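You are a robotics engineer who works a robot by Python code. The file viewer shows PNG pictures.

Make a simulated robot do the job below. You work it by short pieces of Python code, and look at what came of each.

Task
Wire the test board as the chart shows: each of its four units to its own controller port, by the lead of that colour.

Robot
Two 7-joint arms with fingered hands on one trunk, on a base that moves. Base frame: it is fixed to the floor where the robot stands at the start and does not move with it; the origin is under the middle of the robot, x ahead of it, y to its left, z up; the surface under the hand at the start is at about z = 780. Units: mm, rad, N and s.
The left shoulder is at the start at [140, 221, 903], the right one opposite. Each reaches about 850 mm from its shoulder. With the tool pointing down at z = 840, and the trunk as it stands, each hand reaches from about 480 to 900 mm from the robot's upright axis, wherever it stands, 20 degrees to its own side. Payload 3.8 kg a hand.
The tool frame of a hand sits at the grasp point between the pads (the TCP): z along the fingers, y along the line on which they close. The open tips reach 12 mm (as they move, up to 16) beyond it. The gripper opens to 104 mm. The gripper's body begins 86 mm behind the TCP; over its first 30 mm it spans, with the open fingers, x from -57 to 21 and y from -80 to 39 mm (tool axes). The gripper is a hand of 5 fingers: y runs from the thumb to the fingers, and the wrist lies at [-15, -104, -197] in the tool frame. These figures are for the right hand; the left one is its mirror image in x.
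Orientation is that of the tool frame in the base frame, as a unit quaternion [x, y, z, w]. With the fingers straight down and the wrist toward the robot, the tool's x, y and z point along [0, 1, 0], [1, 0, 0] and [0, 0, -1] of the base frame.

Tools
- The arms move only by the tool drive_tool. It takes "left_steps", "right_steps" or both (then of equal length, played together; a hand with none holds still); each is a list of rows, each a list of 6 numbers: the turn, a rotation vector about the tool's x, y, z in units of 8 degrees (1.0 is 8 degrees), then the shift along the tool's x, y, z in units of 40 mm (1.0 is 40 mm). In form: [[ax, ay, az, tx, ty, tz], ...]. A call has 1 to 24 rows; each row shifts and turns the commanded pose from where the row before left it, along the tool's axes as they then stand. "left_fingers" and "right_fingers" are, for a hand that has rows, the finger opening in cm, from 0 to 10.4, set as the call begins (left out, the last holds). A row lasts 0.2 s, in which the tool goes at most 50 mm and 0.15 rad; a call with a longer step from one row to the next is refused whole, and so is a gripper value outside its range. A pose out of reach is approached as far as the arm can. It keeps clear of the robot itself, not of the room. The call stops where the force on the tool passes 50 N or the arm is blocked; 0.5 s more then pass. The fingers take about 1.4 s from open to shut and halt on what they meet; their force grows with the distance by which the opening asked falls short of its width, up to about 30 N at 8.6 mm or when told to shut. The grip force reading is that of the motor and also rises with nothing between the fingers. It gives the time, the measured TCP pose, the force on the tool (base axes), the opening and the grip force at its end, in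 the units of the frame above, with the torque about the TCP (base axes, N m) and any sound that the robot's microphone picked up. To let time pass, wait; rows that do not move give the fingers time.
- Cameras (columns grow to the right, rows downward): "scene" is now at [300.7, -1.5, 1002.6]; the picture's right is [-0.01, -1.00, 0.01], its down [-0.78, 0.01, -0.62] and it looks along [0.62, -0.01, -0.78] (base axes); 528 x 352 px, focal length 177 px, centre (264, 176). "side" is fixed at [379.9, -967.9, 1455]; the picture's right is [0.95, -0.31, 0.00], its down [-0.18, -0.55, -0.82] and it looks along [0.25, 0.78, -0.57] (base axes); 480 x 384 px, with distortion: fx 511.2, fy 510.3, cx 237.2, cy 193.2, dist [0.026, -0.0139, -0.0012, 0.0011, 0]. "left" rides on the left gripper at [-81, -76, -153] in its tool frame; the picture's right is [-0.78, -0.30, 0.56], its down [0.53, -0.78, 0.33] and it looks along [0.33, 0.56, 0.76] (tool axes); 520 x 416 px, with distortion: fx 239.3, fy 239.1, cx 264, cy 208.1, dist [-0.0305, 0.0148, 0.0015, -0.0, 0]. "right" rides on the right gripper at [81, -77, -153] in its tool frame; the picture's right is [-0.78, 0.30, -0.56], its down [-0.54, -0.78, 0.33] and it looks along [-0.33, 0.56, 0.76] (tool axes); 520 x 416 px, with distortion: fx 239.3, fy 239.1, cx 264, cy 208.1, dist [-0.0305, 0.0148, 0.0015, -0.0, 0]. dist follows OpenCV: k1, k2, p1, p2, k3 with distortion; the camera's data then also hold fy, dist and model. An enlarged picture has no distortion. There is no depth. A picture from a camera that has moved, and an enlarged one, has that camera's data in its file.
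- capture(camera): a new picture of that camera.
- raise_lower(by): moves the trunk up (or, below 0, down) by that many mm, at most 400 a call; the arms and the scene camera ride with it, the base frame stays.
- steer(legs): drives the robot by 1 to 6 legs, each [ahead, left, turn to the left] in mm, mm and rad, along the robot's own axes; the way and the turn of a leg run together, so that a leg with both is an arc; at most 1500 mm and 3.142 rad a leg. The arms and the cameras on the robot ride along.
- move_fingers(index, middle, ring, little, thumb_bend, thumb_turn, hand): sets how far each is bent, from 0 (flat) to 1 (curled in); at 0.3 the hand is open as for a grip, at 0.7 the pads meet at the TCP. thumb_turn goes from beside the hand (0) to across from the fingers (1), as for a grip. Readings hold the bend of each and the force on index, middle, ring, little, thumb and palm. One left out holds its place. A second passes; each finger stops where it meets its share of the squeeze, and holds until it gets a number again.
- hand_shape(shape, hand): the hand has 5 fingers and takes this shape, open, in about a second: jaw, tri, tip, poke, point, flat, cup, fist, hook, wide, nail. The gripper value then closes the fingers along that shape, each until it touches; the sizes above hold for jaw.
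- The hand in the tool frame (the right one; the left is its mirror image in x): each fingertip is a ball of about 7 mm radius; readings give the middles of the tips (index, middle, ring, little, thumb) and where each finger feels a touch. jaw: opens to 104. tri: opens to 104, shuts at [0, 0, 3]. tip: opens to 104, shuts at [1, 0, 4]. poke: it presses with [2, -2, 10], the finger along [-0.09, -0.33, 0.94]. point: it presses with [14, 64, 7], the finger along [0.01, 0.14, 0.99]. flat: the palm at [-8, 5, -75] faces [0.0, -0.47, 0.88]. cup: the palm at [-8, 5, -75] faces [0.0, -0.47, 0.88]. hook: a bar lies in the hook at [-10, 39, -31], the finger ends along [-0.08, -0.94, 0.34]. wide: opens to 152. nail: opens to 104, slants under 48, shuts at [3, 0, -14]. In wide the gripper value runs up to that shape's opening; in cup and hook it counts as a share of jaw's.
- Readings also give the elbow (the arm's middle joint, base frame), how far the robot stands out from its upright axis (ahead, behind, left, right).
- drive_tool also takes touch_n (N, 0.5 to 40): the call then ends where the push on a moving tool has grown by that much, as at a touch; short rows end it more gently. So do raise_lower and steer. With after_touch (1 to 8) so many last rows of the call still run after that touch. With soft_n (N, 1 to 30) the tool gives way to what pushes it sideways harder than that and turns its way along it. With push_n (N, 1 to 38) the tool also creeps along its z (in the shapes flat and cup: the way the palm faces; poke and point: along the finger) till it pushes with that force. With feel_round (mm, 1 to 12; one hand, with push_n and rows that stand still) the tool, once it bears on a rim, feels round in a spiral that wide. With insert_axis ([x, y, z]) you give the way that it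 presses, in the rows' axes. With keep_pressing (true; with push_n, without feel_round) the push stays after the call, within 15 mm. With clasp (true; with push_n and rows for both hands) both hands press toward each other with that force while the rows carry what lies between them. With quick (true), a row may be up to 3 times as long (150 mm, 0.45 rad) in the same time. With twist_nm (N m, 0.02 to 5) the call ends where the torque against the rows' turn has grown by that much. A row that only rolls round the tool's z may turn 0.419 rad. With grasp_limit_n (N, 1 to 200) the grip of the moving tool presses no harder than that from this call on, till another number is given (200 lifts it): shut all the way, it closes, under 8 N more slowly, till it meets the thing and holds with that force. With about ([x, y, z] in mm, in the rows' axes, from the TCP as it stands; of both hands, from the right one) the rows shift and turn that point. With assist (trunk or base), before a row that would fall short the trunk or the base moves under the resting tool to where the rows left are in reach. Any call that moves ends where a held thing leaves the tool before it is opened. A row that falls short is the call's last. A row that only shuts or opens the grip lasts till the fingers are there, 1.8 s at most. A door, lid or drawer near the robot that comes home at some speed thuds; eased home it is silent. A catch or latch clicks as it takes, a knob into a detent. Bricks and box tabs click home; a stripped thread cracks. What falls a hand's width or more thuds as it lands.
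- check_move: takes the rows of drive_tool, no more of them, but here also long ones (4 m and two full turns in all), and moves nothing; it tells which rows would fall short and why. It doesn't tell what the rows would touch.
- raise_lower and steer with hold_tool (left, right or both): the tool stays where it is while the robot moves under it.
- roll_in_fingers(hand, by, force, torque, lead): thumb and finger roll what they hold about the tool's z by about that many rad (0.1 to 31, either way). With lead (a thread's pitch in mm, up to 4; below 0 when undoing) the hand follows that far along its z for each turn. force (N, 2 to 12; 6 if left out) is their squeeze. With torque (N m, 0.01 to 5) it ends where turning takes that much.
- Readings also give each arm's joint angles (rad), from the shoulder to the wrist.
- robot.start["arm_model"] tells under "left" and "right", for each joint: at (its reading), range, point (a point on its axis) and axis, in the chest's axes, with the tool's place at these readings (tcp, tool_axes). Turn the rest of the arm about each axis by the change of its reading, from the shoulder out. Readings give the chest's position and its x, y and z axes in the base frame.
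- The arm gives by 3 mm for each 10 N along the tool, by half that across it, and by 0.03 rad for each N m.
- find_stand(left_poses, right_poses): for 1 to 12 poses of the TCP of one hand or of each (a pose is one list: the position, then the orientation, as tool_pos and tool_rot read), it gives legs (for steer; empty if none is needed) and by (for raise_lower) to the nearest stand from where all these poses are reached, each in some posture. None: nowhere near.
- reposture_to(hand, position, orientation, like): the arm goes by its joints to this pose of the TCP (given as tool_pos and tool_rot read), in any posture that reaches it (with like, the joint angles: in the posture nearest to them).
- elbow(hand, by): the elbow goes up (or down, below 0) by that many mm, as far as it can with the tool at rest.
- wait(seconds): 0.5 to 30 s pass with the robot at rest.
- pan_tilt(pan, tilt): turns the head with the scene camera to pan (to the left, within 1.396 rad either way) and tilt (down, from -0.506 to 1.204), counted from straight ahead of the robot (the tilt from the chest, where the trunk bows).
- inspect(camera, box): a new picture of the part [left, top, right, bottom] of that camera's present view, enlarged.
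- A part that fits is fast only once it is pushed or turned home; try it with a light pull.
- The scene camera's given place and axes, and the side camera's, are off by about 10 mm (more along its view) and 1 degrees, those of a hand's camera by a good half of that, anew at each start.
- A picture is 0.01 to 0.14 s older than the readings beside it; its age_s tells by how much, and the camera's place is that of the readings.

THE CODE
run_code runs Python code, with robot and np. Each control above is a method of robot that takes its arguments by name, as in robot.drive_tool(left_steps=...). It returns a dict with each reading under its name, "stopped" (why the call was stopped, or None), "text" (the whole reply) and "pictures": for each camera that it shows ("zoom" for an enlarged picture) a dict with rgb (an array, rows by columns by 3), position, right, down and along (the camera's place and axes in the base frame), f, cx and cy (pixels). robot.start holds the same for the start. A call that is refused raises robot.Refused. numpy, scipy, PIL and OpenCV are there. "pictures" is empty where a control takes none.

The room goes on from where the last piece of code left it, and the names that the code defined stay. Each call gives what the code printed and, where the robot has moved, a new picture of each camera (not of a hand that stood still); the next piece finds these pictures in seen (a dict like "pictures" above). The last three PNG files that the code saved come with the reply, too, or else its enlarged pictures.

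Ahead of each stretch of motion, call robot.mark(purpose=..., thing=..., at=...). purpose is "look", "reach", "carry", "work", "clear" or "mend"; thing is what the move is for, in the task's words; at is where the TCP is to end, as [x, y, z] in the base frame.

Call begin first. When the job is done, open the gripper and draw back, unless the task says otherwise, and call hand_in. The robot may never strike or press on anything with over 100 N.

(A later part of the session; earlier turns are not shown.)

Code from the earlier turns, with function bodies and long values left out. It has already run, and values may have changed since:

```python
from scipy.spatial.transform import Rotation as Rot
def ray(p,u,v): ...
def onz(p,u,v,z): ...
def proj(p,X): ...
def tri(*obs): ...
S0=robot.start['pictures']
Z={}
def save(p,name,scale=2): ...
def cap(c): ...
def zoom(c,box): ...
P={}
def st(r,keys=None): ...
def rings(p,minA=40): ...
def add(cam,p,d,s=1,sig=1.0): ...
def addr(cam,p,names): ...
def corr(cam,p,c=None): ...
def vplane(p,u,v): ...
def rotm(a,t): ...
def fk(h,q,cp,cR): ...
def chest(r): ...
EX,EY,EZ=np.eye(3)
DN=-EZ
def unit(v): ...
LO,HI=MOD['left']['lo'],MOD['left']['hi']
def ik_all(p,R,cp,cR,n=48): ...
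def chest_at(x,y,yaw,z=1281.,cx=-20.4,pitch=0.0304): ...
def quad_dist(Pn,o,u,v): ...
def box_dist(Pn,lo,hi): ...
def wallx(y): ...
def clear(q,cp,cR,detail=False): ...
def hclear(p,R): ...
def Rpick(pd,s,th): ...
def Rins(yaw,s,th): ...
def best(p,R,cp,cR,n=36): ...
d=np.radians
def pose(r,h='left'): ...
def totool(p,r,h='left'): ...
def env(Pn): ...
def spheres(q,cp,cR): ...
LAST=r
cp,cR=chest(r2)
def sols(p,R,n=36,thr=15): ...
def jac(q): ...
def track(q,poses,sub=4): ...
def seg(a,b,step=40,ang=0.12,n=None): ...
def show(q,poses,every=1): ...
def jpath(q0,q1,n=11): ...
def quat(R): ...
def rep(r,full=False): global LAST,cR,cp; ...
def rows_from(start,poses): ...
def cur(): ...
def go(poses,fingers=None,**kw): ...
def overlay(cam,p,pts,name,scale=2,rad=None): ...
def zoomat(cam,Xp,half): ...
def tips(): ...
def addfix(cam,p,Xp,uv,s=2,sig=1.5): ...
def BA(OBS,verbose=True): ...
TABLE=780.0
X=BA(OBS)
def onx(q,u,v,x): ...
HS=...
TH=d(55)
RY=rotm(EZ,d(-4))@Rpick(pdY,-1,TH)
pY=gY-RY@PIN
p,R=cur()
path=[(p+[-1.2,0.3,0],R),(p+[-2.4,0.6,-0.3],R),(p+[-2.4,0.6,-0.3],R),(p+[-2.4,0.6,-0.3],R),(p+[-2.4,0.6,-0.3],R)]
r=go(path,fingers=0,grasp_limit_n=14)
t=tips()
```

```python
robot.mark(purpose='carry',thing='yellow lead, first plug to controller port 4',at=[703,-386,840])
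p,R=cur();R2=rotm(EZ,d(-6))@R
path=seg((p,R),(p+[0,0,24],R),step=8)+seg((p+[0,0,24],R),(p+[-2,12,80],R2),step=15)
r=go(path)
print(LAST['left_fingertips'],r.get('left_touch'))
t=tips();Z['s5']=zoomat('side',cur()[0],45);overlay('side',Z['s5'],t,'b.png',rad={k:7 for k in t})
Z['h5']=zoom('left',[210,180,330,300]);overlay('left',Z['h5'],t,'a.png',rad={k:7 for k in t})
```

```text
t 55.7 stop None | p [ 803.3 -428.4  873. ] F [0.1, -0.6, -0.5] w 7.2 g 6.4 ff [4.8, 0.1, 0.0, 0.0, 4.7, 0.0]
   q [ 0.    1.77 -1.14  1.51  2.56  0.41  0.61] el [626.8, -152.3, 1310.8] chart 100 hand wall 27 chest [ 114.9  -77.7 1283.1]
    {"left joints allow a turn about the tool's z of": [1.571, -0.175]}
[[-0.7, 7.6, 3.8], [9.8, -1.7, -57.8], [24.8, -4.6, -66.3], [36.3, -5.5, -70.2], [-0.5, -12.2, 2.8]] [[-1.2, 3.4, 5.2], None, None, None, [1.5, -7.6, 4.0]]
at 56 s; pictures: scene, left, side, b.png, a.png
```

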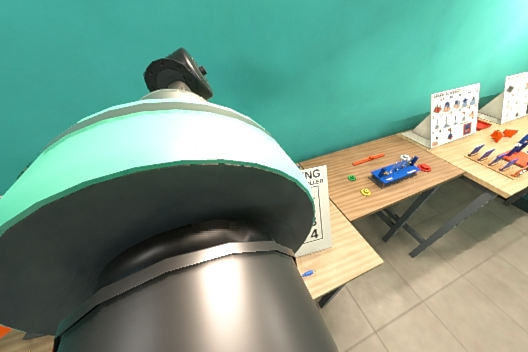

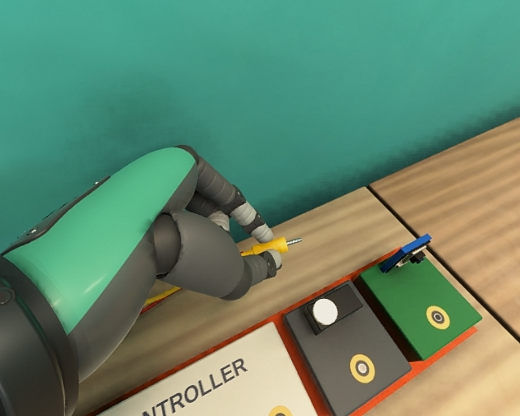

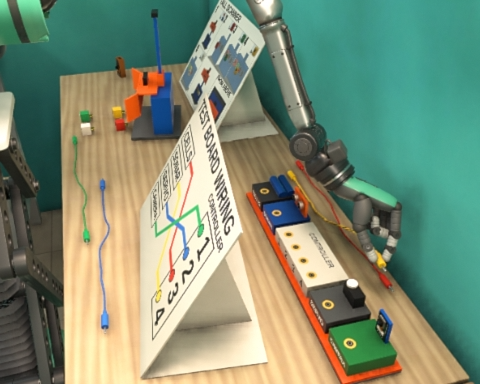

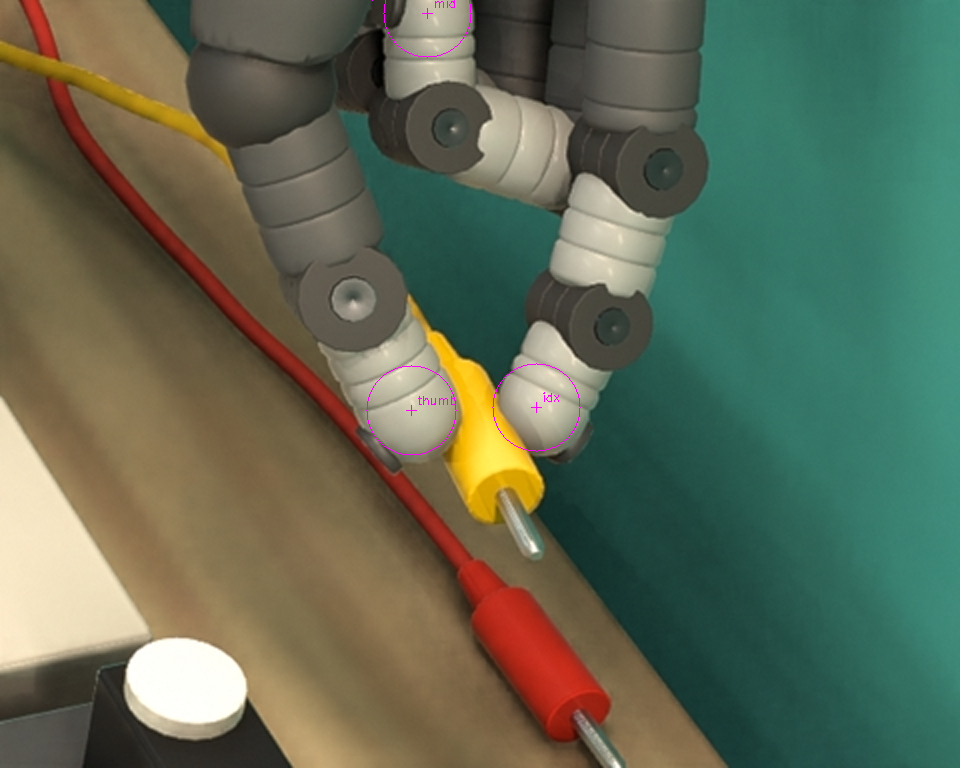

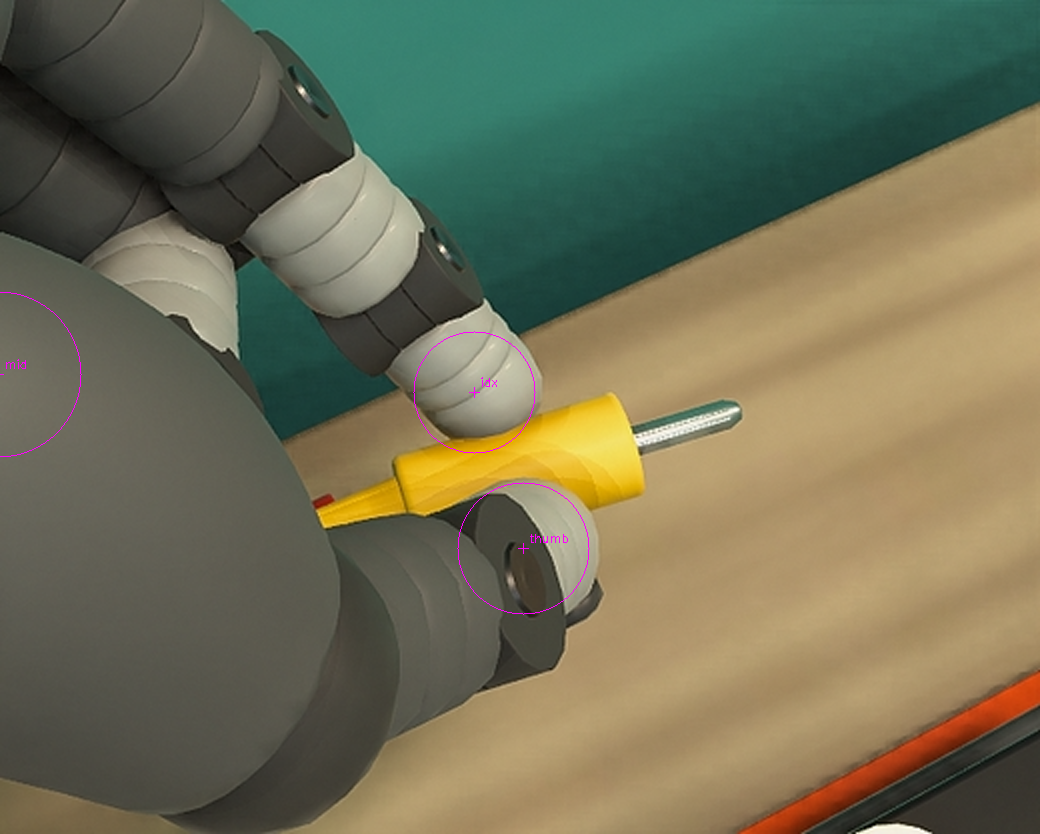

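```python
hs=totool(corr('left',Z['h5']),LAST);ss=totool(corr('side',Z['s5']),LAST)
tipT,e=tri((hs,741/2,411/2),(ss,537/2,556/2));print('tip',tipT,e)
fT,e=tri((hs,634/2,444/2),(ss,506/2,493/2));print('front',fT,e)
bT,e=tri((hs,408/2,487/2),(ss,452/2,378/2));print('rear',bT,e)
aT=unit(tipT-bT);print('axis',aT,'theta',np.degrees(np.arctan2(-aT[0],aT[2])),'nominal',[-np.sin(TH),0,np.cos(TH)])
def Rplug(aT,yaw):
    # tool orientation that points the pin straight down, fingers heading to yaw
    th=np.arccos(aT[2]);R=Rins(yaw,-1,th);v=R@aT;ax=np.cross(v,DN)
    return (rotm(unit(ax),np.arcsin(np.linalg.norm(ax))) if np.linalg.norm(ax)>1e-6 else np.eye(3))@R
def chain(start,ws,step=30,ang=0.1):
    out=[];a=start
    for w in ws:
        w=(np.array(w[0],float),w[1]);out+=seg(a,w,step,ang);a=w
    return out
def Rgen(yawY,tilt):
    # yawY: heading of the tool's y; tilt: turn about y (0: fingers down; <0 pin level, >0 pin down)
    y=np.array([np.cos(yawY),np.sin(yawY),0]);R=np.c_[np.cross(y,DN),y,DN];return R@rotm(EY,tilt)
print(Rot.from_matrix(Rgen(d(-6),d(-35)).T@RY).as_rotvec(),Rot.from_matrix(Rgen(d(-145),d(55)).T@Rins(d(-55),-1,d(55))).as_rotvec())
ws=[((790,-330,1010),Rgen(d(-30),d(-25))),((780,-180,1130),Rgen(d(-70),d(-15))),((770,-40,1205),Rgen(d(-110),d(-5))),((690,90,1205),Rgen(d(-145),d(0))),((690,20,1100),Rgen(d(-145),d(20))),((700,-120,980),Rgen(d(-145),d(45))),((712,-202,880),Rgen(d(-145),d(55)))]
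path=chain(cur(),ws)
qs=show(LAST['left_joint angles'],path,2)
```

```text
tip [-22.35  -2.03  23.29] [0.2, 0.2]
front [-11.89  -2.43  15.15] [0.3, 0.3]
rear [ 8.77 -1.28 -0.41] [0.6, 0.6]
axis [-0.8  -0.02  0.61] theta 52.71098277213051 nominal [np.float64(-0.8191520442889918), 0, np.float64(0.5735764363510462)]
[ 0. -0.  0.] [ 0.  0. -0.]
0 [ 801. -412.  896.] [ 0.03  1.86 -1.22  1.58  2.42  0.4   0.74] el [ 621. -148. 1338.] chart 107 hand wall 27 err 0.0
2 [ 797. -379.  942.] [ 0.13  2.04 -1.36  1.7   2.11  0.37  0.95] el [ 608. -132. 1388.] chart 130 hand wall 27 err 0.0
4 [ 792. -346.  987.] [ 0.23  2.2  -1.46  1.78  1.69  0.34  1.25] el [ 588. -110. 1429.] wall 130 hand wall 27 err 0.0
6 [ 789. -311. 1025.] [ 0.14  2.34 -1.51  1.8   1.35  0.5   1.51] el [ 566. -117. 1462.] wall 125 hand wall 27 err 0.0
8 [ 786. -274. 1055.] [ 0.09  2.4  -1.6   1.77  1.17  0.71  1.54] el [ 553. -123. 1478.] wall 116 hand wall 26 err 0.0
10 [ 784. -236. 1085.] [ 0.08  2.45 -1.69  1.71  1.02  0.91  1.51] el [ 543. -122. 1488.] wall 106 hand wall 28 err 0.0
12 [ 781. -199. 1115.] [ 0.09  2.48 -1.77  1.63  0.9   1.09  1.45] el [ 537. -117. 1494.] wall 96 hand wall 32 err 0.0
14 [ 779. -162. 1139.] [ 0.12  2.49 -1.84  1.55  0.79  1.25  1.35] el [ 535. -106. 1495.] wall 88 hand wall 39 err 0.0
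16 [ 776. -128. 1158.] [ 0.18  2.49 -1.91  1.46  0.69  1.39  1.22] el [ 535.  -92. 1494.] wall 82 hand wall 31 err 0.0
18 [ 774.  -92. 1177.] [ 0.24  2.49 -1.97  1.36  0.6   1.52  1.09] el [ 535.  -78. 1491.] wall 77 hand wall 25 err 0.0
20 [ 771.  -58. 1196.] [ 0.3   2.49 -2.03  1.26  0.5   1.65  0.94] el [ 535.  -64. 1487.] wall 73 hand wall 20 err 0.0
22 [ 759.  -21. 1205.] [ 0.36  2.51 -2.08  1.22  0.39  1.74  0.77] el [ 532.  -50. 1485.] wall 78 hand wall 25 err 0.0
24 [ 736.   16. 1205.] [ 0.41  2.54 -2.12  1.23  0.26  1.8   0.56] el [ 524.  -35. 1487.] wall 92 hand wall 40 err 0.0
26 [ 713.   53. 1205.] [ 0.44  2.57 -2.18  1.25  0.14  1.84  0.34] el [ 518.  -26. 1488.] wall 105 hand wall 56 err 2.9
28 [ 690.   90. 1205.] [ 0.41  2.57 -2.28  1.27  0.08  1.85  0.06] el [ 516.  -29. 1490.] wall 121 hand wall 75 err 3.8
30 [ 690.   62. 1163.] [ 0.4   2.57 -2.29  1.41  0.2   1.71 -0.04] el [ 516.  -31. 1492.] wall 135 hand wall 90 err 2.1
32 [ 690.   34. 1121.] [ 0.44  2.57 -2.29  1.52  0.28  1.58 -0.13] el [ 516.  -23. 1488.] wall 149 hand wall 105 err 0.9
34 [ 691.    0. 1083.] [ 0.51  2.57 -2.28  1.62  0.34  1.45 -0.21] el [ 517.   -9. 1479.] wall 159 hand chart 90 err 0.1
36 [ 694.  -40. 1049.] [ 0.6   2.55 -2.26  1.7   0.4   1.33 -0.28] el [ 521.    6. 1466.] wall 167 hand chart 55 err 0.0
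38 [ 697.  -80. 1014.] [ 0.72  2.52 -2.26  1.75  0.45  1.21 -0.38] el [ 528.   23. 1443.] wall 173 hand chart 36 err 0.0
40 [ 700. -120.  980.] [ 0.87  2.48 -2.3   1.76  0.49  1.1  -0.49] el [ 539.   40. 1411.] chart 160 hand chart 22 err 0.0
42 [ 705. -153.  940.] [ 1.04  2.39 -2.37  1.71  0.53  1.02 -0.58] el [ 556.   45. 1371.] chart 121 hand chart 49 err 0.0
44 [ 710. -186.  900.] [ 1.24  2.31 -2.48  1.63  0.57  0.97 -0.67] el [ 570.   43. 1325.] chart 89 hand parts 52 err 0.0
45 [ 712. -202.  880.] [ 1.35  2.27 -2.56  1.58  0.59  0.96 -0.71] el [ 576.   40. 1301.] chart 80 hand parts 29 err 0.0
at 56 s; pictures: none, as the robot has not moved
```

```python
def jm(q): return min((q-LO).min(),(HI-q).min())
qn=np.array(LAST['left_joint angles'])
def evalpath(q,path,skip=0):
    qs=track(q,path,sub=2);c=[clear(x,cp,cR) for x in qs[skip:]];h=[min(v for k,v in hclear(*w).items()) for w in path[skip:]]
    er=max(np.linalg.norm(fk('left',x,cp,cR)[0]-w[0]) for x,w in zip(qs,path))
    return dict(jm=round(min(jm(x) for x in qs),2),arm=int(min(c)),hand=int(min(h)),err=round(er,1),q=qs[-1])
for nm,(P_,R_) in dict(a=((690,80,1205),Rgen(d(-145),d(0))),b=((690,80,1205),Rgen(d(-145),d(30))),c=((690,80,1205),Rgen(d(-90),d(0))),e=((690,80,1205),Rgen(d(-90),d(30))),f=((690,80,1205),Rgen(d(-45),d(0)))).items():
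    print(nm)
    for c,q in sols(P_,R_,18):
        if q[5]>0 and q[0]<1: print('  ',int(c),q,fk('left',q,cp,cR)[2][3].round())
```

```text
a
   121 [ 0.3   2.52 -2.32  1.3   0.19  1.85 -0.02] [ 525.  -54. 1493.]
   116 [ 0.1   2.36 -2.46  1.3   0.42  1.91 -0.22] [ 555.  -98. 1473.]
b
c
e
   57 [-1.03  0.01  2.34  1.84 -1.31  1.83  1.69] [ 369.  137. 1157.]
f
   92 [-0.99  0.18  2.4   1.81 -1.64  1.98  2.61] [ 417.  123. 1151.]
at 56 s; pictures: none, as the robot has not moved
```

```python
import time
def hmin(p,R):
    H=HS[:,:3]@R.T+p;D=env(H);return min((v-HS[:,3]).min() for v in D.values())
from scipy.optimize import minimize
def best_q(Ppos,qref,w=np.ones(7),marg=0.3,hc=40):
    def f(q):
        p,R,_,_=fk('left',q,cp,cR)
        return np.sum(w*(q-qref)**2)+np.sum(((p-Ppos)/5)**2)+(max(0,50-clear(q,cp,cR))/10)**2+(max(0,hc-hmin(p,R))/10)**2
    s=minimize(f,np.clip(qref,LO+marg,HI-marg),bounds=list(zip(LO+marg,HI-marg)),method='L-BFGS-B');return s.x,s.fun
def desc(q):
    p,R,pts,_=fk('left',q,cp,cR);return f'q {q} p {p.round()} el {pts[3].round()} wr {pts[5].round()} pin {R@aT} y {R[:,1]} arm {int(clear(q,cp,cR))} hand {int(hmin(p,R))}'
Rs=Rplug(aT,d(-55));ps=X['SONAR']+[0,0,60]-Rs@tipT*0
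for c,q in sols(ps,Rs,48):
    if q[5]>0: print(int(c),q,fk('left',q,cp,cR)[2][3].round())
for qref in ([0,1.7,-1.6,1.5,1.5,1.0,0],[-0.9,0.5,0.7,1.5,-0.9,1.0,0.3],[1.2,2.3,-2.3,1.5,0.5,1.0,-0.5],[-0.6,1.2,-0.3,1.5,0.5,0.8,0.5]):
    t0=time.time();q,f=best_q(np.array([690,60,1205.]),np.array(qref));print(round(f,1),desc(q),round(time.time()-t0,1))
```

```text
74 [-1.04  0.24  1.04  1.57 -0.91  1.1   0.28] [ 438.  106. 1136.]
76 [-1.13  0.29  0.97  1.57 -0.78  1.04  0.21] [ 452.  112. 1157.]
81 [ 1.61  2.52 -2.43  1.57  0.01  0.87 -0.29] [ 529.   92. 1257.]
81 [ 1.53  2.45 -2.47  1.57  0.18  0.88 -0.4 ] [ 544.   79. 1273.]
81 [ 1.45  2.37 -2.51  1.57  0.35  0.9  -0.51] [ 559.   63. 1287.]
81 [ 1.37  2.29 -2.53  1.57  0.5   0.94 -0.61] [ 572.   45. 1299.]
81 [ 1.28  2.21 -2.55  1.57  0.65  0.98 -0.7 ] [ 585.   24. 1309.]
80 [ 1.19  2.13 -2.56  1.57  0.79  1.04 -0.78] [ 596.    2. 1316.]
79 [ 1.08  2.05 -2.55  1.57  0.92  1.11 -0.84] [ 606.  -22. 1320.]
78 [ 0.95  1.97 -2.52  1.57  1.04  1.18 -0.9 ] [ 614.  -46. 1322.]
76 [ 0.78  1.89 -2.45  1.57  1.15  1.26 -0.94] [ 620.  -72. 1320.]
74 [ 0.53  1.82 -2.3   1.57  1.26  1.34 -0.97] [ 624.  -97. 1316.]
70 [ 0.16  1.76 -2.02  1.57  1.36  1.43 -0.99] [ 626. -122. 1310.]
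67 [ 2.76  1.4   1.56  1.57  1.46  1.51 -1.01] [ 627. -146. 1300.]
67 [-0.38  1.74 -1.58  1.57  1.46  1.51 -1.01] [ 627. -146. 1300.]
63 [ 2.22  1.38  2.01  1.57  1.56  1.6  -1.01] [ 625. -169. 1289.]
63 [-0.92  1.76 -1.13  1.57  1.56  1.6  -1.01] [ 625. -169. 1289.]
60 [ 1.84  1.33  2.29  1.57  1.65  1.69 -1.01] [ 621. -190. 1275.]
56 [ 1.59  1.26  2.44  1.57  1.75  1.77 -1.  ] [ 615. -210. 1259.]
51 [ 1.42  1.18  2.52  1.57  1.85  1.86 -0.98] [ 607. -227. 1241.]
47 [ 1.29  1.1   2.55  1.57  1.96  1.94 -0.95] [ 597. -242. 1222.]
20 [-0.29  0.06  1.65  1.57 -1.74  1.76  0.44] [ 385.  -35. 1008.]
31 [-0.39  0.06  1.57  1.57 -1.64  1.68  0.45] [ 385.  -11. 1017.]
42 [-0.49  0.06  1.49  1.57 -1.54  1.59  0.45] [ 387.   12. 1029.]
52 [-0.58  0.07  1.41  1.57 -1.45  1.5   0.45] [ 391.   34. 1043.]
57 [-0.68  0.09  1.33  1.57 -1.35  1.42  0.43] [ 397.   53. 1059.]
62 [-0.77  0.12  1.25  1.57 -1.25  1.33  0.41] [ 405.   71. 1076.]
67 [-0.87  0.15  1.18  1.57 -1.14  1.25  0.37] [ 415.   85. 1095.]
71 [-0.96  0.19  1.11  1.57 -1.03  1.17  0.33] [ 426.   97. 1115.]
2.2 q [-0.76  2.27 -2.27  1.69  0.99  1.71  0.22] p [ 690.   60. 1205.] el [ 569. -243. 1415.] wr [ 734.   41. 1423.] pin [-0.77  0.5  -0.39] y [-0.26 -0.83 -0.5 ] arm 151 hand 119 2.2
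4.5 q [-0.85 -0.03  1.85  1.28  0.02  1.71  1.45] p [ 691.   60. 1205.] el [ 365.  104. 1102.] wr [ 661.  246. 1084.] pin [-0.53 -0.84 -0.1 ] y [-0.21  0.04  0.98] arm 46 hand 39 1.6
6.6 q [-0.69  2.27 -1.46  1.58 -0.57  1.71  0.28] p [ 690.   61. 1204.] el [ 573. -247. 1404.] wr [ 808. -129. 1205.] pin [0.19 0.8  0.57] y [-0.94 -0.03  0.33] arm 81 hand 38 1.6
4.1 q [-0.85  2.27 -1.41  1.57 -0.45  1.62  0.7 ] p [ 690.   60. 1205.] el [ 572. -266. 1383.] wr [ 807. -131. 1196.] pin [-0.06  0.6   0.8 ] y [-1.   -0.06 -0.06] arm 82 hand 39 1.5
at 56 s; pictures: none, as the robot has not moved
```

```python
a=corr('left',Z['h1t']);b=corr('left',S0['left'])
pa=P['hov1']=None
print('t2 corner',tri((corr('left',Z['h1t']),607/2,320/2),(corr('right',Z['hiRboard']),933/2,636/2),(corr('left',seen['left']),371,187)))
print('t1 corner',tri((corr('left',Z['h1t']),595/2,326/2),(corr('right',Z['hiRboard']),925/2,631/2),(corr('left',seen['left']),367,187)))
q_=corr('right',P['hi_R']);print('green gear',onz(q_,271,288,785),'gap front',onz(q_,205,323,780))
q_=corr('scene',seen['scene']);print('gears',onz(q_,353,179,783),onz(q_,366,193,783),'strip',onz(q_,353,164,783))
for ws in ([((795,-440,1000),Rgen(d(-35),d(-20))),((780,-470,1110),Rgen(d(-75),d(5))),((745,-570,1170),Rgen(d(-125),d(30)))],
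           [((795,-440,1000),Rgen(d(-45),d(-15))),((775,-470,1100),Rgen(d(-95),d(20))),((745,-570,1150),Rgen(d(-135),d(45)))]):
    R4=Rplug(aT,d(-55))
    path=chain(cur(),ws+[((740,-520,1040),Rgen(d(-140),d(50))),((715,-410,930),R4),(X['p4']+[0,0,45],R4)])
    qs=show(LAST['left_joint angles'],path,3);print()
```

```text
t2 corner (array([ 851.17, -626.91,  777.73]), [2.1, 1.3, 2.4])
t1 corner (array([ 851.17, -619.07,  779.7 ]), [1.7, 0.7, 1.1])
green gear [ 629.23 -789.58  785.  ] gap front [ 446.25 -614.32  780.  ]
gears [ 621.53 -794.96  783.  ] [ 526.05 -779.98  783.  ] strip [ 710.45 -880.83  783.  ]
0 [ 802. -431.  898.] [ 0.02  1.84 -1.14  1.55  2.49  0.34  0.62] el [ 622. -151. 1335.] chart 114 hand wall 24 err 0.0
3 [ 797. -438.  975.] [ 0.24  2.03 -1.2   1.61  2.2   0.04  0.64] el [ 609. -126. 1386.] wall 118 hand wall 17 err 0.0
6 [ 792. -447. 1024.] [ 0.5   2.07 -1.2   1.61  2.08 -0.23  0.41] el [ 605.  -95. 1390.] wall 113 hand wall 19 err 0.0
9 [ 787. -457. 1061.] [ 0.59  2.08 -1.13  1.6   2.04 -0.41  0.16] el [ 605.  -85. 1389.] wall 113 hand wall 28 err 0.0
12 [ 782. -467. 1098.] [ 0.64  2.07 -1.02  1.57  2.   -0.59 -0.08] el [ 605.  -83. 1387.] wall 115 hand wall 41 err 0.0
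15 [ 773. -490. 1122.] [ 0.68  2.02 -0.94  1.55  1.98 -0.66 -0.33] el [ 610.  -87. 1376.] wall 121 hand wall 59 err 0.0
18 [ 762. -520. 1140.] [ 0.74  1.95 -0.89  1.53  1.97 -0.71 -0.62] el [ 616.  -96. 1359.] wall 125 hand wall 79 err 0.0
21 [ 752. -550. 1158.] [ 0.8   1.85 -0.82  1.47  1.98 -0.79 -0.93] el [ 622. -111. 1339.] wall 126 hand wall 95 err 0.0
24 [ 744. -560. 1144.] [ 0.86  1.86 -0.94  1.51  2.1  -0.69 -1.28] el [ 622. -106. 1335.] wall 129 hand wall 101 err 0.0
27 [ 741. -530. 1066.] [ 1.18  1.94 -1.5   1.65  2.48 -0.38 -1.96] el [ 620.  -67. 1315.] wall 134 hand chart 105 err 0.0
30 [ 732. -483. 1003.] [ 1.58  2.05 -1.97  1.71  2.71 -0.37 -2.48] el [ 610.  -26. 1273.] chart 135 hand chart 80 err 0.0
33 [ 719. -428.  948.] [ 1.8   2.21 -2.23  1.71  2.74 -0.45 -2.75] el [ 588.   14. 1233.] chart 82 hand chart 88 err 0.0
36 [ 707. -394.  886.] [ 1.98  2.32 -2.44  1.64  2.74 -0.51 -2.93] el [ 568.   28. 1193.] chart 30 hand board 63 err 0.0
37 [ 703. -386.  864.] [ 2.04  2.35 -2.5   1.59  2.73 -0.53 -2.98] el [ 561.   28. 1178.] chart 16 hand board 42 err 0.0

0 [ 802. -430.  891.] [ 0.02  1.82 -1.15  1.53  2.48  0.35  0.63] el [ 623. -151. 1327.] chart 111 hand wall 24 err 0.0
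3 [ 799. -435.  946.] [ 0.22  1.95 -1.22  1.57  2.1   0.11  0.71] el [ 616. -132. 1366.] wall 116 hand wall 16 err 0.0
6 [ 795. -440. 1000.] [ 0.78  1.99 -1.39  1.56  1.96 -0.32  0.39] el [ 615.  -79. 1352.] wall 103 hand wall 14 err 0.0
9 [ 790. -448. 1027.] [ 0.82  2.01 -1.33  1.59  1.89 -0.39  0.18] el [ 613.  -73. 1357.] wall 110 hand wall 26 err 0.0
12 [ 784. -456. 1055.] [ 0.85  2.03 -1.26  1.63  1.84 -0.47 -0.06] el [ 611.  -67. 1359.] wall 118 hand wall 42 err 0.0
15 [ 779. -465. 1082.] [ 0.89  2.04 -1.2   1.65  1.81 -0.56 -0.3 ] el [ 610.  -64. 1360.] wall 127 hand wall 59 err 0.0
18 [ 772. -481. 1106.] [ 0.93  2.02 -1.15  1.67  1.8  -0.6  -0.56] el [ 611.  -63. 1356.] wall 136 hand wall 77 err 0.0
21 [ 762. -514. 1122.] [ 1.02  1.97 -1.17  1.66  1.86 -0.56 -0.87] el [ 616.  -69. 1341.] wall 139 hand wall 94 err 0.0
24 [ 752. -548. 1139.] [ 1.13  1.91 -1.2   1.62  1.97 -0.57 -1.24] el [ 621.  -80. 1323.] wall 137 hand wall 106 err 0.0
27 [ 744. -560. 1128.] [ 1.22  1.88 -1.33  1.6   2.15 -0.53 -1.61] el [ 623.  -82. 1312.] wall 133 hand wall 106 err 0.0
30 [ 741. -530. 1062.] [ 1.4   1.95 -1.67  1.66  2.41 -0.4  -2.01] el [ 620.  -59. 1295.] wall 134 hand chart 103 err 0.0
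33 [ 732. -483. 1003.] [ 1.67  2.07 -2.01  1.71  2.58 -0.39 -2.39] el [ 608.  -22. 1262.] chart 132 hand chart 80 err 0.0
36 [ 719. -428.  948.] [ 1.87  2.25 -2.24  1.71  2.61 -0.47 -2.65] el [ 583.   18. 1221.] chart 76 hand chart 88 err 0.0
39 [ 707. -394.  886.] [ 2.03  2.36 -2.43  1.64  2.61 -0.54 -2.84] el [ 560.   32. 1180.] chart 24 hand board 63 err 0.0
40 [ 703. -386.  864.] [ 2.09  2.39 -2.48  1.59  2.6  -0.55 -2.9 ] el [ 553.   32. 1167.] chart 10 hand board 42 err 0.0
at 56 s; pictures: none, as the robot has not moved
```

```python
from scipy.interpolate import PchipInterpolator
def posik(Pt,qref,w=np.ones(7)):
    q=np.array(qref,float)
    for _ in range(25):
        p,R,J=jac(q);Jp=J[:3]/w;e=(Pt-p)/300+J[:3]@(q-qref)
        qn_=qref+(Jp.T@np.linalg.solve(Jp@Jp.T+1e-6*np.eye(3),e))/w
        dq=qn_-q;n=np.linalg.norm(dq);q=q+dq*min(1,0.3/max(n,1e-9))
        if n<1e-4:break
    return q
def blend(pts,qrefs,step=25,ang=0.11,ends=None):
    pts=np.array(pts,float);s=np.r_[0,np.cumsum(np.linalg.norm(np.diff(pts,axis=0),axis=1))]
    fP=PchipInterpolator(s,pts);idx=[i for i,q in enumerate(qrefs) if q is not None]
    fQ=PchipInterpolator(s[idx],np.array([qrefs[i] for i in idx]))
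    S=np.linspace(0,s[-1],120);W=[(fP(x),fk('left',posik(fP(x),fQ(x)),cp,cR)[1]) for x in S]
    if ends is not None:
        d0=Rot.from_matrix(W[0][1].T@ends[0]).as_rotvec();d1=Rot.from_matrix(W[-1][1].T@ends[1]).as_rotvec() if ends[1] is not None else np.zeros(3)
        W=[(p,R@Rot.from_rotvec(d0*(1-t)+d1*t).as_matrix()) for (p,R),t in zip(W,S/s[-1])]
    return resample(W,step,ang)
def resample(W,step,ang,ease=True):
    c=np.r_[0,np.cumsum([max(np.linalg.norm(b[0]-a[0])/step,np.linalg.norm(Rot.from_matrix(a[1].T@b[1]).as_rotvec())/ang,1e-6) for a,b in zip(W[:-1],W[1:])])]
    n=int(np.ceil(c[-1]+(1.5 if ease else 0)));wt=np.ones(n)
    if ease and n>=4: wt[0]=wt[-1]=0.45;wt[1]=wt[-2]=0.8
    T_=np.cumsum(wt)/wt.sum()*c[-1];out=[]
    for t in T_:
        i=min(np.searchsorted(c,t)-1,len(W)-2);f=(t-c[i])/(c[i+1]-c[i]);a,b=W[i],W[i+1]
        out.append((a[0]+(b[0]-a[0])*f,a[1]@Rot.from_rotvec(Rot.from_matrix(a[1].T@b[1]).as_rotvec()*f).as_matrix()))
    return out
def nearest(p,R,qref,thr=15):
    return min([q for c,q in sols(p,R,90,thr)],key=lambda q:np.linalg.norm(q-qref))
def show(q,poses,every=1):
    qs=track(q,poses)
    for i,(qq,(p,R)) in enumerate(zip(qs,poses)):
        if i%every and i!=len(qs)-1: continue
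        c=clear(qq,cp,cR,True);k=min(c,key=c.get);h=hclear(p,R);kh=min(h,key=h.get);f=fk('left',qq,cp,cR);a=R@aT
        print(i,p.round(),qq,'el',f[2][3].round(),k,int(c[k]),'hand',kh,h[kh],'pin az/el',int(np.degrees(np.arctan2(a[1],a[0]))),int(np.degrees(np.arcsin(a[2]))),'err',round(np.linalg.norm(f[0]-p),1))
    return qs
qn=np.array(LAST['left_joint angles']);p4h=X['p4']+[0,0,45]
q4=nearest(p4h,R4,np.array([0.1,1.8,-1.5,1.56,1.3,0.85,-0.85]));print(q4)
hi=np.array([765,-590,1170.])
for qhi in ([0.2,1.9,-1.2,1.3,1.7,0.6,0.4],[0.2,1.9,-1.3,1.3,1.3,0.7,0.0]):
    A=blend([cur()[0],(795,-440,1010),(782,-490,1130),hi],[qn,None,None,qhi],ends=(cur()[1],None))
    qa=show(qn,A,3)
    B=blend([hi,(760,-560,1060),(735,-460,950),p4h],[qa[-1],None,None,q4],ends=(A[-1][1],R4))
    show(qa[-1],B,3);print()
```

```text
[ 0.19  1.75 -1.53  1.59  1.32  0.91 -0.89]
0 [ 803. -428.  884.] [ 0.01  1.79 -1.15  1.53  2.52  0.41  0.62] el [ 624. -151. 1320.] chart 103 hand wall 26 pin az/el -105 -3 err 0.0
3 [ 799. -433.  953.] [ 0.04  2.   -1.19  1.67  2.34  0.44  0.6 ] el [ 611. -148. 1378.] chart 127 hand wall 25 pin az/el -116 -9 err 0.0
6 [ 794. -443. 1026.] [ 0.09  2.17 -1.22  1.77  2.14  0.53  0.58] el [ 591. -138. 1423.] wall 142 hand wall 31 pin az/el -125 -15 err 0.0
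9 [ 787. -467. 1096.] [ 0.15  2.26 -1.23  1.8   1.96  0.67  0.56] el [ 578. -126. 1445.] wall 141 hand wall 39 pin az/el -132 -17 err 0.0
12 [ 777. -515. 1147.] [ 0.17  2.21 -1.16  1.71  1.8   0.81  0.51] el [ 585. -126. 1434.] wall 127 hand wall 49 pin az/el -138 -19 err 0.0
15 [ 767. -579. 1169.] [ 0.15  2.04 -0.97  1.55  1.73  0.82  0.45] el [ 605. -140. 1394.] wall 116 hand wall 57 pin az/el -141 -16 err 0.0
16 [ 765. -590. 1170.] [ 0.15  2.01 -0.93  1.52  1.73  0.81  0.44] el [ 609. -143. 1385.] wall 116 hand wall 58 pin az/el -141 -16 err 0.0
0 [ 765. -589. 1159.] [ 0.14  1.99 -0.93  1.52  1.72  0.81  0.41] el [ 610. -144. 1381.] wall 116 hand wall 59 pin az/el -140 -17 err 0.0
3 [ 762. -573. 1092.] [ 0.08  1.92 -0.96  1.51  1.69  0.83  0.17] el [ 616. -151. 1360.] wall 120 hand wall 72 pin az/el -140 -30 err 0.0
6 [ 755. -538. 1027.] [ 0.02  1.88 -1.03  1.53  1.63  0.88 -0.11] el [ 619. -154. 1347.] wall 126 hand chart 57 pin az/el -141 -46 err 0.0
9 [ 743. -486.  976.] [-0.05  1.89 -1.12  1.58  1.56  0.95 -0.36] el [ 619. -156. 1348.] chart 115 hand gusset 64 pin az/el -145 -62 err 0.0
12 [ 726. -436.  923.] [-0.11  1.85 -1.19  1.6   1.48  0.98 -0.62] el [ 621. -156. 1335.] chart 93 hand gusset 68 pin az/el -149 -76 err 0.0
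code42:36: RuntimeWarning: invalid value encountered in arcsin
  print(i,p.round(),qq,'el',f[2][3].round(),k,int(c[k]),'hand',kh,h[kh],'pin az/el',int(np.degrees(np.arctan2(a[1],a[0]))),int(np.degrees(np.arcsin(a[2]))),'err',round(np.linalg.norm(f[0]-p),1))
Traceback (most recent call last):
  File "code42", line 45, in <module>
    show(qa[-1],B,3);print()
    ~~~~^^^^^^^^^^^^
  File "code42", line 36, in show
    print(i,p.round(),qq,'el',f[2][3].round(),k,int(c[k]),'hand',kh,h[kh],'pin az/el',int(np.degrees(np.arctan2(a[1],a[0]))),int(np.degrees(np.arcsin(a[2]))),'err',round(np.linalg.norm(f[0]-p),1))
                                                                                                                             ~~~^^^^^^^^^^^^^^^^^^^^^^^^^^^^^
ValueError: cannot convert float NaN to integer
at 56 s; pictures: none, as the robot has not moved
```

```python
def show(q,poses,every=1):
    qs=track(q,poses)
    for i,(qq,(p,R)) in enumerate(zip(qs,poses)):
        if i%every and i!=len(qs)-1: continue
        c=clear(qq,cp,cR,True);k=min(c,key=c.get);h=hclear(p,R);kh=min(h,key=h.get);f=fk('left',qq,cp,cR);a=R@aT
        print(i,p.round(),qq,'el',f[2][3].round(),k,int(c[k]),'hand',kh,h[kh],'pin',int(np.degrees(np.arctan2(a[1],a[0]))),int(np.degrees(np.arcsin(np.clip(a[2],-1,1)))),'err',round(np.linalg.norm(f[0]-p),1))
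    return qs
T={}
for nm,(x,y,az) in dict(B1=(780,-640,-90),B2=(740,-640,-120),B3=(780,-690,-90),B4=(720,-690,-120),rR=(838,-410,-92)).items():
    T[nm]=(np.array([x,y,791.]),Rpick([np.cos(d(az)),np.sin(d(az)),0],-1,d(50)));print(nm,hclear(*T[nm]))
for n in ['CELLS','SONAR','p1','p4','CAMERA']: T[n]=(X[n]+[0,0,20],Rins(d(-55),-1,d(50)))
print(list(T))
for by in(-97,-140,-180,-220,-250):
    c1,c2=chest_at(115,by,-1.61,z=1283);print(by,[int(best(*T[n],c1,c2,48)[0]) for n in T])
```

```text
B1 {'chart': 124, 'gusset': 181, 'wall': 47, 'table': 8, 'board': 18, 'parts': -25, 'chart2': 633, 'scanner': 685}
B2 {'chart': 144, 'gusset': 174, 'wall': 58, 'table': 8, 'board': 6, 'parts': -25, 'chart2': 596, 'scanner': 655}
B3 {'chart': 133, 'gusset': 227, 'wall': 45, 'table': 8, 'board': 24, 'parts': 3, 'chart2': 683, 'scanner': 735}
B4 {'chart': 146, 'gusset': 205, 'wall': 76, 'table': 8, 'board': 21, 'parts': -4, 'chart2': 647, 'scanner': 703}
rR {'chart': 145, 'gusset': 108, 'wall': -1, 'table': 8, 'board': 29, 'parts': 26, 'chart2': 395, 'scanner': 460}
['B1', 'B2', 'B3', 'B4', 'rR', 'CELLS', 'SONAR', 'p1', 'p4', 'CAMERA']
-97 [17, 9, -999, -999, 75, 73, 62, 58, 68, 73]
-140 [39, 57, 12, 36, 80, 74, 54, 60, 70, 69]
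-180 [41, 73, 33, 62, 80, 65, 56, 61, 72, 80]
-220 [55, 80, 35, 76, 80, 56, 55, 2, 73, 80]
-250 [47, 80, 51, 80, 42, 49, 53, 55, 74, 80]
at 56 s; pictures: none, as the robot has not moved
```

```python
c1,c2=chest_at(113,-200,-1.61,z=1283)
for az in(-60,-90,-120,-150):
    print('az',az,' x=',list(range(620,841,40)))
    for y in(-600,-640,-680,-720):
        row=[]
        for x in range(620,841,40):
            w=(np.array([x,y,791.]),Rpick([np.cos(d(az)),np.sin(d(az)),0],-1,d(54)));h=hclear(*w);h.pop('table');hm=min(h.values())
            row.append(f"{hm:4d}/{max(int(best(*w,c1,c2,16)[0]),-99) if hm>-5 else 0:3d}")
        print(y,' '.join(row))
```

```text
az -60  x= [620, 660, 700, 740, 780, 820]
-600    2/ 19   -9/  0   -9/  0  -10/  0   -8/  0  -19/  0
-640   33/ 26    3/ 43   -9/  0   -9/  0   -1/ 36    0/ 49
-680   58/ 35   26/ 53   11/ 67   11/ 51   14/ 31   19/ 28
-720   80/ 48   55/ 64   49/ 73   49/ 59   50/-99   18/-99
az -90  x= [620, 660, 700, 740, 780, 820]
-600  -21/  0   -9/  0   -9/  0   -8/  0  -19/  0    2/ 47
-640  -12/  0   -7/  0   -7/  0   -6/  0  -19/  0   -5/  0
-680   18/ 21   12/ 18   12/ 14   17/ 26    8/ 28    0/ 23
-720   55/ 50   51/ 45   50/ 34   47/ 26   32/ 45    4/-99
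az -120  x= [620, 660, 700, 740, 780, 820]
-600   -7/  0   -9/  0   -9/  0  -16/  0   -2/ 80  -19/  0
-640    1/ 20    1/ 44   -1/ 66  -19/  0   -1/ 63  -21/  0
-680   34/ 12   25/ 32   13/ 63   -4/ 64   -1/ 39  -23/  0
-720   55/ 21   43/ 27   27/ 57   11/ 41   15/-99  -24/  0
az -150  x= [620, 660, 700, 740, 780, 820]
-600   -7/  0   -8/  0  -19/  0  -11/  0   -7/  0  -47/  0
-640   24/ 67   -2/ 76  -14/  0    6/-99   -9/  0  -49/  0
-680   31/ 64    3/ 57   -4/ 19   15/-99  -11/  0  -51/  0
-720   43/ 53   23/ 40   19/-99   27/-99  -13/  0  -53/  0
at 56 s; pictures: none, as the robot has not moved
```

```python
hi=np.array([765,-570,1190.])
A=blend([cur()[0],(795,-440,1010),(782,-485,1135),hi],[qn,None,None,[0.2,1.95,-1.2,1.35,1.7,0.6,0.4]],step=20,ends=(cur()[1],None))
print(len(A));qa=show(qn,A,4)
r=go(A,grasp_limit_n=200)
print(LAST['left_fingertips'],r.get('left_touch'))
```

```text
21
0 [ 803. -428.  882.] [ 0.01  1.79 -1.15  1.52  2.53  0.41  0.62] el [ 625. -151. 1318.] chart 103 hand wall 27 pin -104 -2 err 0.0
4 [ 799. -433.  955.] [ 0.04  2.   -1.19  1.67  2.33  0.44  0.59] el [ 611. -148. 1379.] chart 128 hand wall 25 pin -116 -9 err 0.0
8 [ 793. -444. 1031.] [ 0.1   2.18 -1.22  1.78  2.12  0.53  0.57] el [ 590. -137. 1426.] wall 142 hand wall 32 pin -126 -15 err 0.0
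12 [ 786. -467. 1104.] [ 0.15  2.27 -1.23  1.81  1.94  0.68  0.55] el [ 575. -125. 1450.] wall 141 hand wall 40 pin -133 -19 err 0.0
16 [ 776. -515. 1163.] [ 0.18  2.24 -1.15  1.72  1.78  0.82  0.5 ] el [ 580. -124. 1442.] wall 127 hand wall 52 pin -139 -21 err 0.0
20 [ 765. -570. 1190.] [ 0.16  2.12 -1.    1.59  1.72  0.84  0.45] el [ 596. -136. 1414.] wall 118 hand wall 61 pin -141 -20 err 0.0
t 57.0 stop stopped in row 4 (left hand): the held thing left the tool; the commanded pose is now the measured one | p [ 800.5 -428.6  901.7] F [0.1, -0.4, 1.1] w 0.0 g 12.5 ff [0.0, 0.0, 0.1, 0.0, 0.0, 0.1]
   q [ 0.01  1.86 -1.16  1.58  2.48  0.42  0.6 ] el [622.8, -153.9, 1336.3] chart 107 hand wall 26 chest [ 116.9  -78.3 1281.6]
    {"left joints allow a turn about the tool's z of": [1.745, -0.175], 'heard': 'thud', 'stopped in row 4 (left hand)': 'the held thing left the tool; the commanded pose is now the measured one'}
[[-1.6, 4.7, 4.3], [8.2, -2.1, -47.9], [25.1, -6.8, -55.5], [35.9, -8.4, -61.3], [-0.3, -7.3, 2.6]] None
at 57 s; pictures: scene, left, side
```

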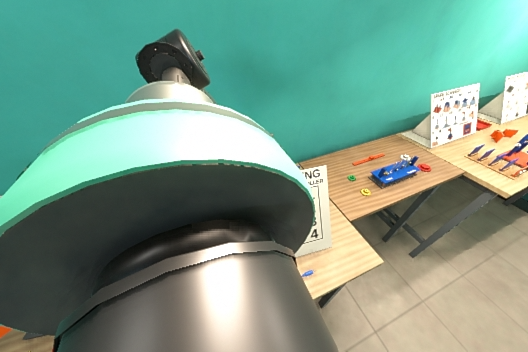

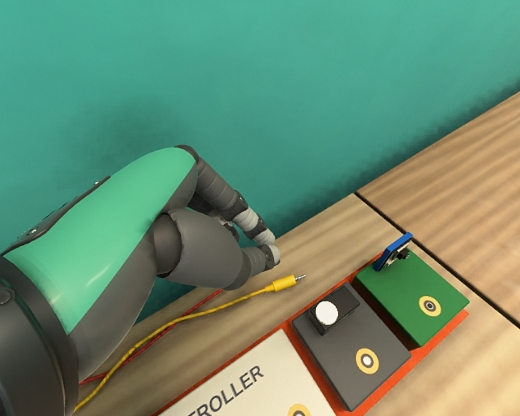

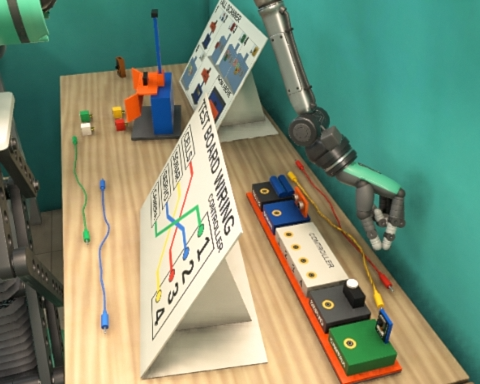

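```python
Z['s6']=zoom('side',[325,240,425,320]);save(Z['s6'],'a.png')
Z['h6']=zoom('left',[220,230,340,326]);save(Z['h6'],'b.png')
Z['s6b']=zoom('side',[265,150,425,278]);save(Z['s6b'],'c.png')
```

```text
at 57 s; pictures: a.png, b.png, c.png
```

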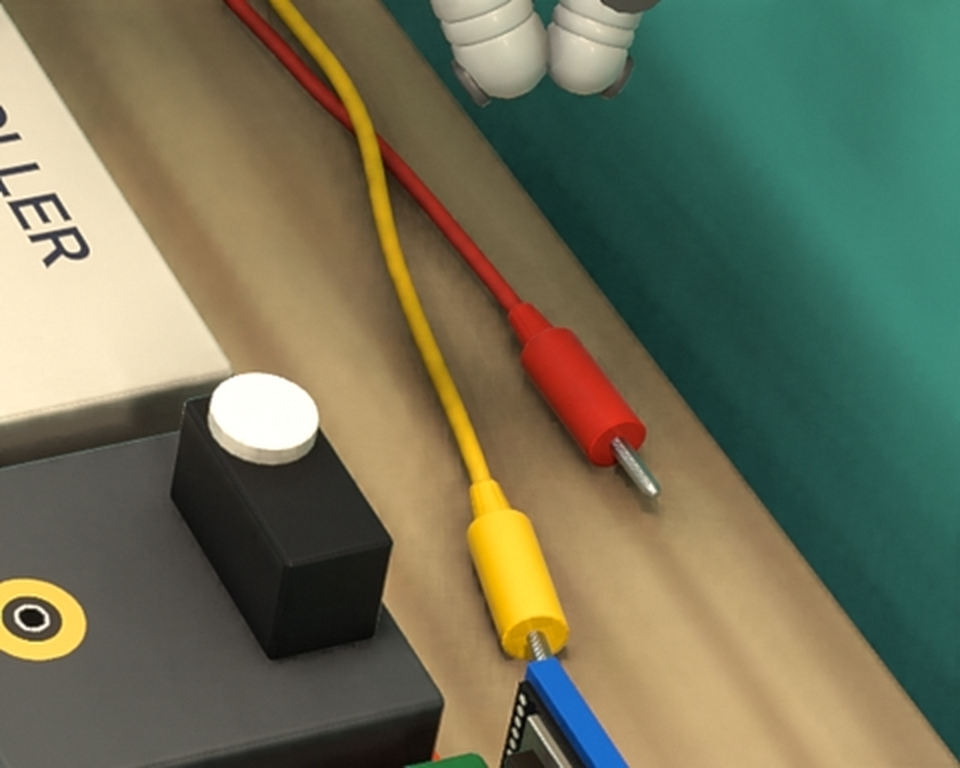

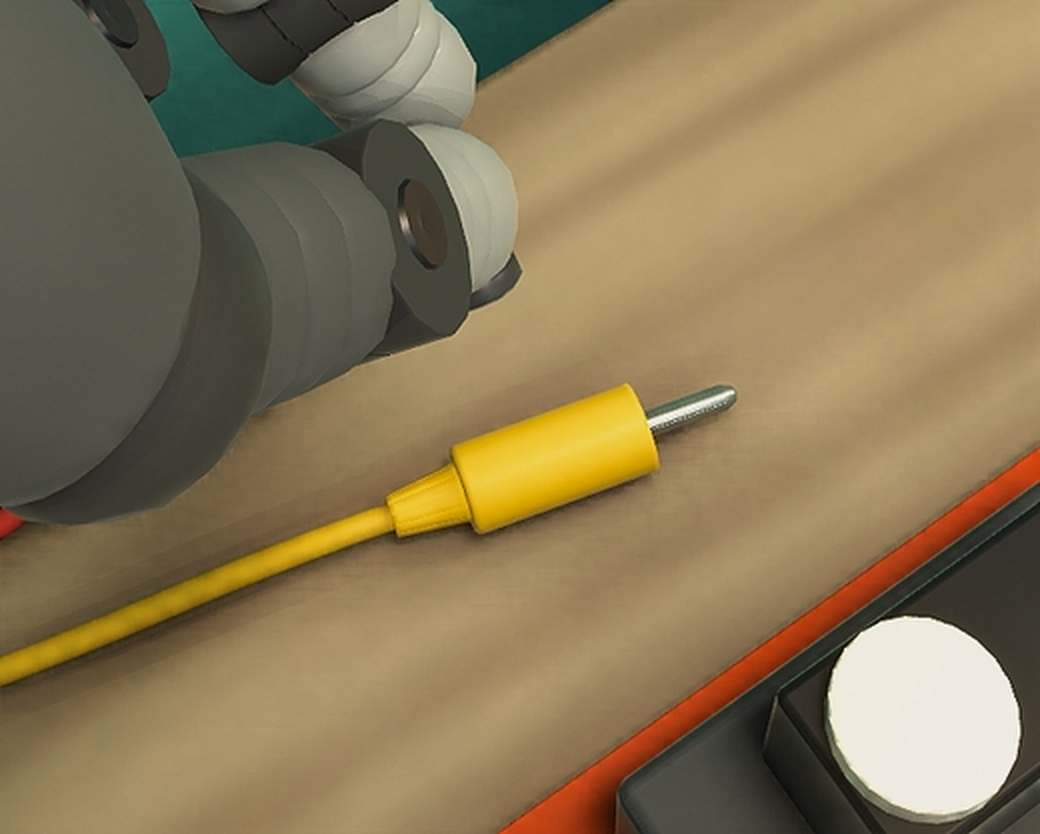

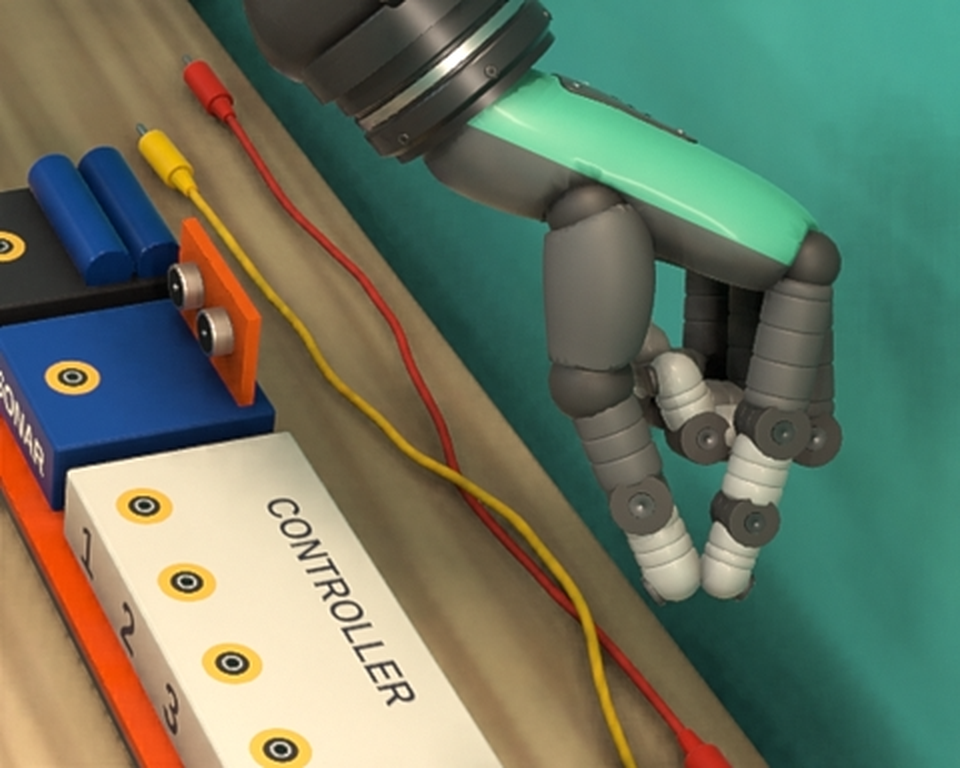

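```python
h=corr('left',Z['h6']);s_=corr('side',Z['s6'])
tipW=onz(h,736/2,393/2,786);fr=tri((h,646/2,427/2),(s_,537/2,637/2));rl=tri((h,392/2,516/2),(s_,482/2,483/2));print(tipW,fr,rl)
pdY=unit((tipW-rl[0])*[1,1,0]);print(pdY,np.degrees(np.arctan2(pdY[1],pdY[0])))
TH=d(54);RY=Rpick(pdY,-1,TH)
gY=tipW-pdY*29.5;gY[2]=TABLE+8.5;gY[0]+=1.0
pY=gY-RY@np.array([0,0,3.4]);print(pY,hclear(pY,RY))
path=chain(cur(),[(pY+[1,0,40],RY),(pY+[0,0,10],RY)],step=14)
show(LAST['left_joint angles'],path+[(pY,RY)],2)
```

```text
[ 796.98 -475.35  786.  ] (array([ 799.93, -462.24,  786.38]), [0.5, 0.5]) (array([ 809.68, -427.32,  787.73]), [0.8, 0.8])
[-0.26 -0.97 -0.  ] -104.8199119056404
[ 806.03 -444.9   791.25] {'chart': 143, 'gusset': 105, 'wall': 20, 'table': 10, 'board': 8, 'parts': 20, 'chart2': 421, 'scanner': 486}
0 [ 802. -431.  890.] [ 0.01  1.82 -1.15  1.55  2.47  0.41  0.61] el [ 625. -152. 1325.] chart 106 hand wall 25 pin -108 -4 err 0.0
2 [ 804. -437.  866.] [ 0.02  1.73 -1.14  1.46  2.45  0.39  0.62] el [ 628. -151. 1298.] chart 102 hand wall 23 pin -107 -3 err 0.0
4 [ 806. -442.  843.] [ 0.03  1.63 -1.12  1.36  2.4   0.36  0.66] el [ 629. -151. 1271.] chart 98 hand wall 20 pin -106 -1 err 0.0
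6 [ 807. -445.  821.] [ 0.04  1.55 -1.11  1.28  2.35  0.34  0.68] el [ 627. -152. 1247.] chart 90 hand board 15 pin -105 -1 err 0.0
8 [ 806. -445.  801.] [ 0.05  1.48 -1.11  1.2   2.31  0.34  0.7 ] el [ 624. -153. 1226.] chart 82 hand board 11 pin -105 -1 err 0.0
9 [ 806. -445.  791.] [ 0.05  1.44 -1.1   1.16  2.27  0.33  0.71] el [ 621. -153. 1216.] chart 76 hand board 8 pin -105 -1 err 0.0
at 57 s; pictures: none, as the robot has not moved
```

```python
robot.mark(purpose='mend',thing='yellow lead, plug that slipped',at=[float(x) for x in pY])
r=go(path,fingers=2.6)
p,R=cur();print('offset',p-path[-1][0],np.degrees(Rot.from_matrix(R@RY.T).as_rotvec()))
path=seg(cur(),(pY+[0,0,-3],RY),step=3.3)
r=go(path,touch_n=4)
print(LAST['left_fingertips'],r.get('left_touch'))
t=tips();Z['s3']=zoom('side',[335,250,415,330]);overlay('side',Z['s3'],t,'b.png',rad={k:7 for k in t})
Z['h3']=zoom('left',[210,180,330,300]);overlay('left',Z['h3'],t,'a.png',rad={k:7 for k in t})
```

```text
t 59.2 stop None | p [ 806.7 -444.3  803.8] F [-0.6, 0.4, 1.0] w 27.6 g 0.1 ff [0.0, 0.1, 0.0, 0.0, 0.0, 0.0]
   q [ 0.04  1.48 -1.11  1.21  2.31  0.34  0.7 ] el [623.5, -152.1, 1227.1] chart 81 hand board 11 chest [ 115.6  -78.5 1282.4]
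    {"left joints allow a turn about the tool's z of": [1.047, 0.0]}
offset [0.67 0.6  2.55] [-0.12 -0.    0.31]
t 60.7 stop stopped in row 5 (left hand): the force on the tool changed by as much as was asked; the commanded pose now lies on the row's line, as far along as the tool got | p [ 805.5 -445.6  792.6] F [1.0, -0.3, 0.8] w 28.1 g 0.0 ff [0.1, 0.0, 0.1, 0.0, 1.0, 0.0]
   q [ 0.05  1.44 -1.1   1.16  2.27  0.33  0.71] el [620.0, -155.9, 1217.0] chart 74 hand board 9 chest [ 115.3  -78.5 1282.4]
    {"left joints allow a turn about the tool's z of": [0.873, 0.0], 'stopped in row 5 (left hand)': "the force on the tool changed by as much as was asked; the commanded pose now lies on the row's line, as far along as the tool got"}
[[0.2, 20.2, 5.0], [7.9, -3.4, -47.2], [25.1, -6.8, -55.5], [35.9, -8.4, -61.3], [-0.7, -21.3, 3.2]] [None, None, None, None, [5.4, -22.5, 11.0]]
at 61 s; pictures: scene, left, side, b.png, a.png
```

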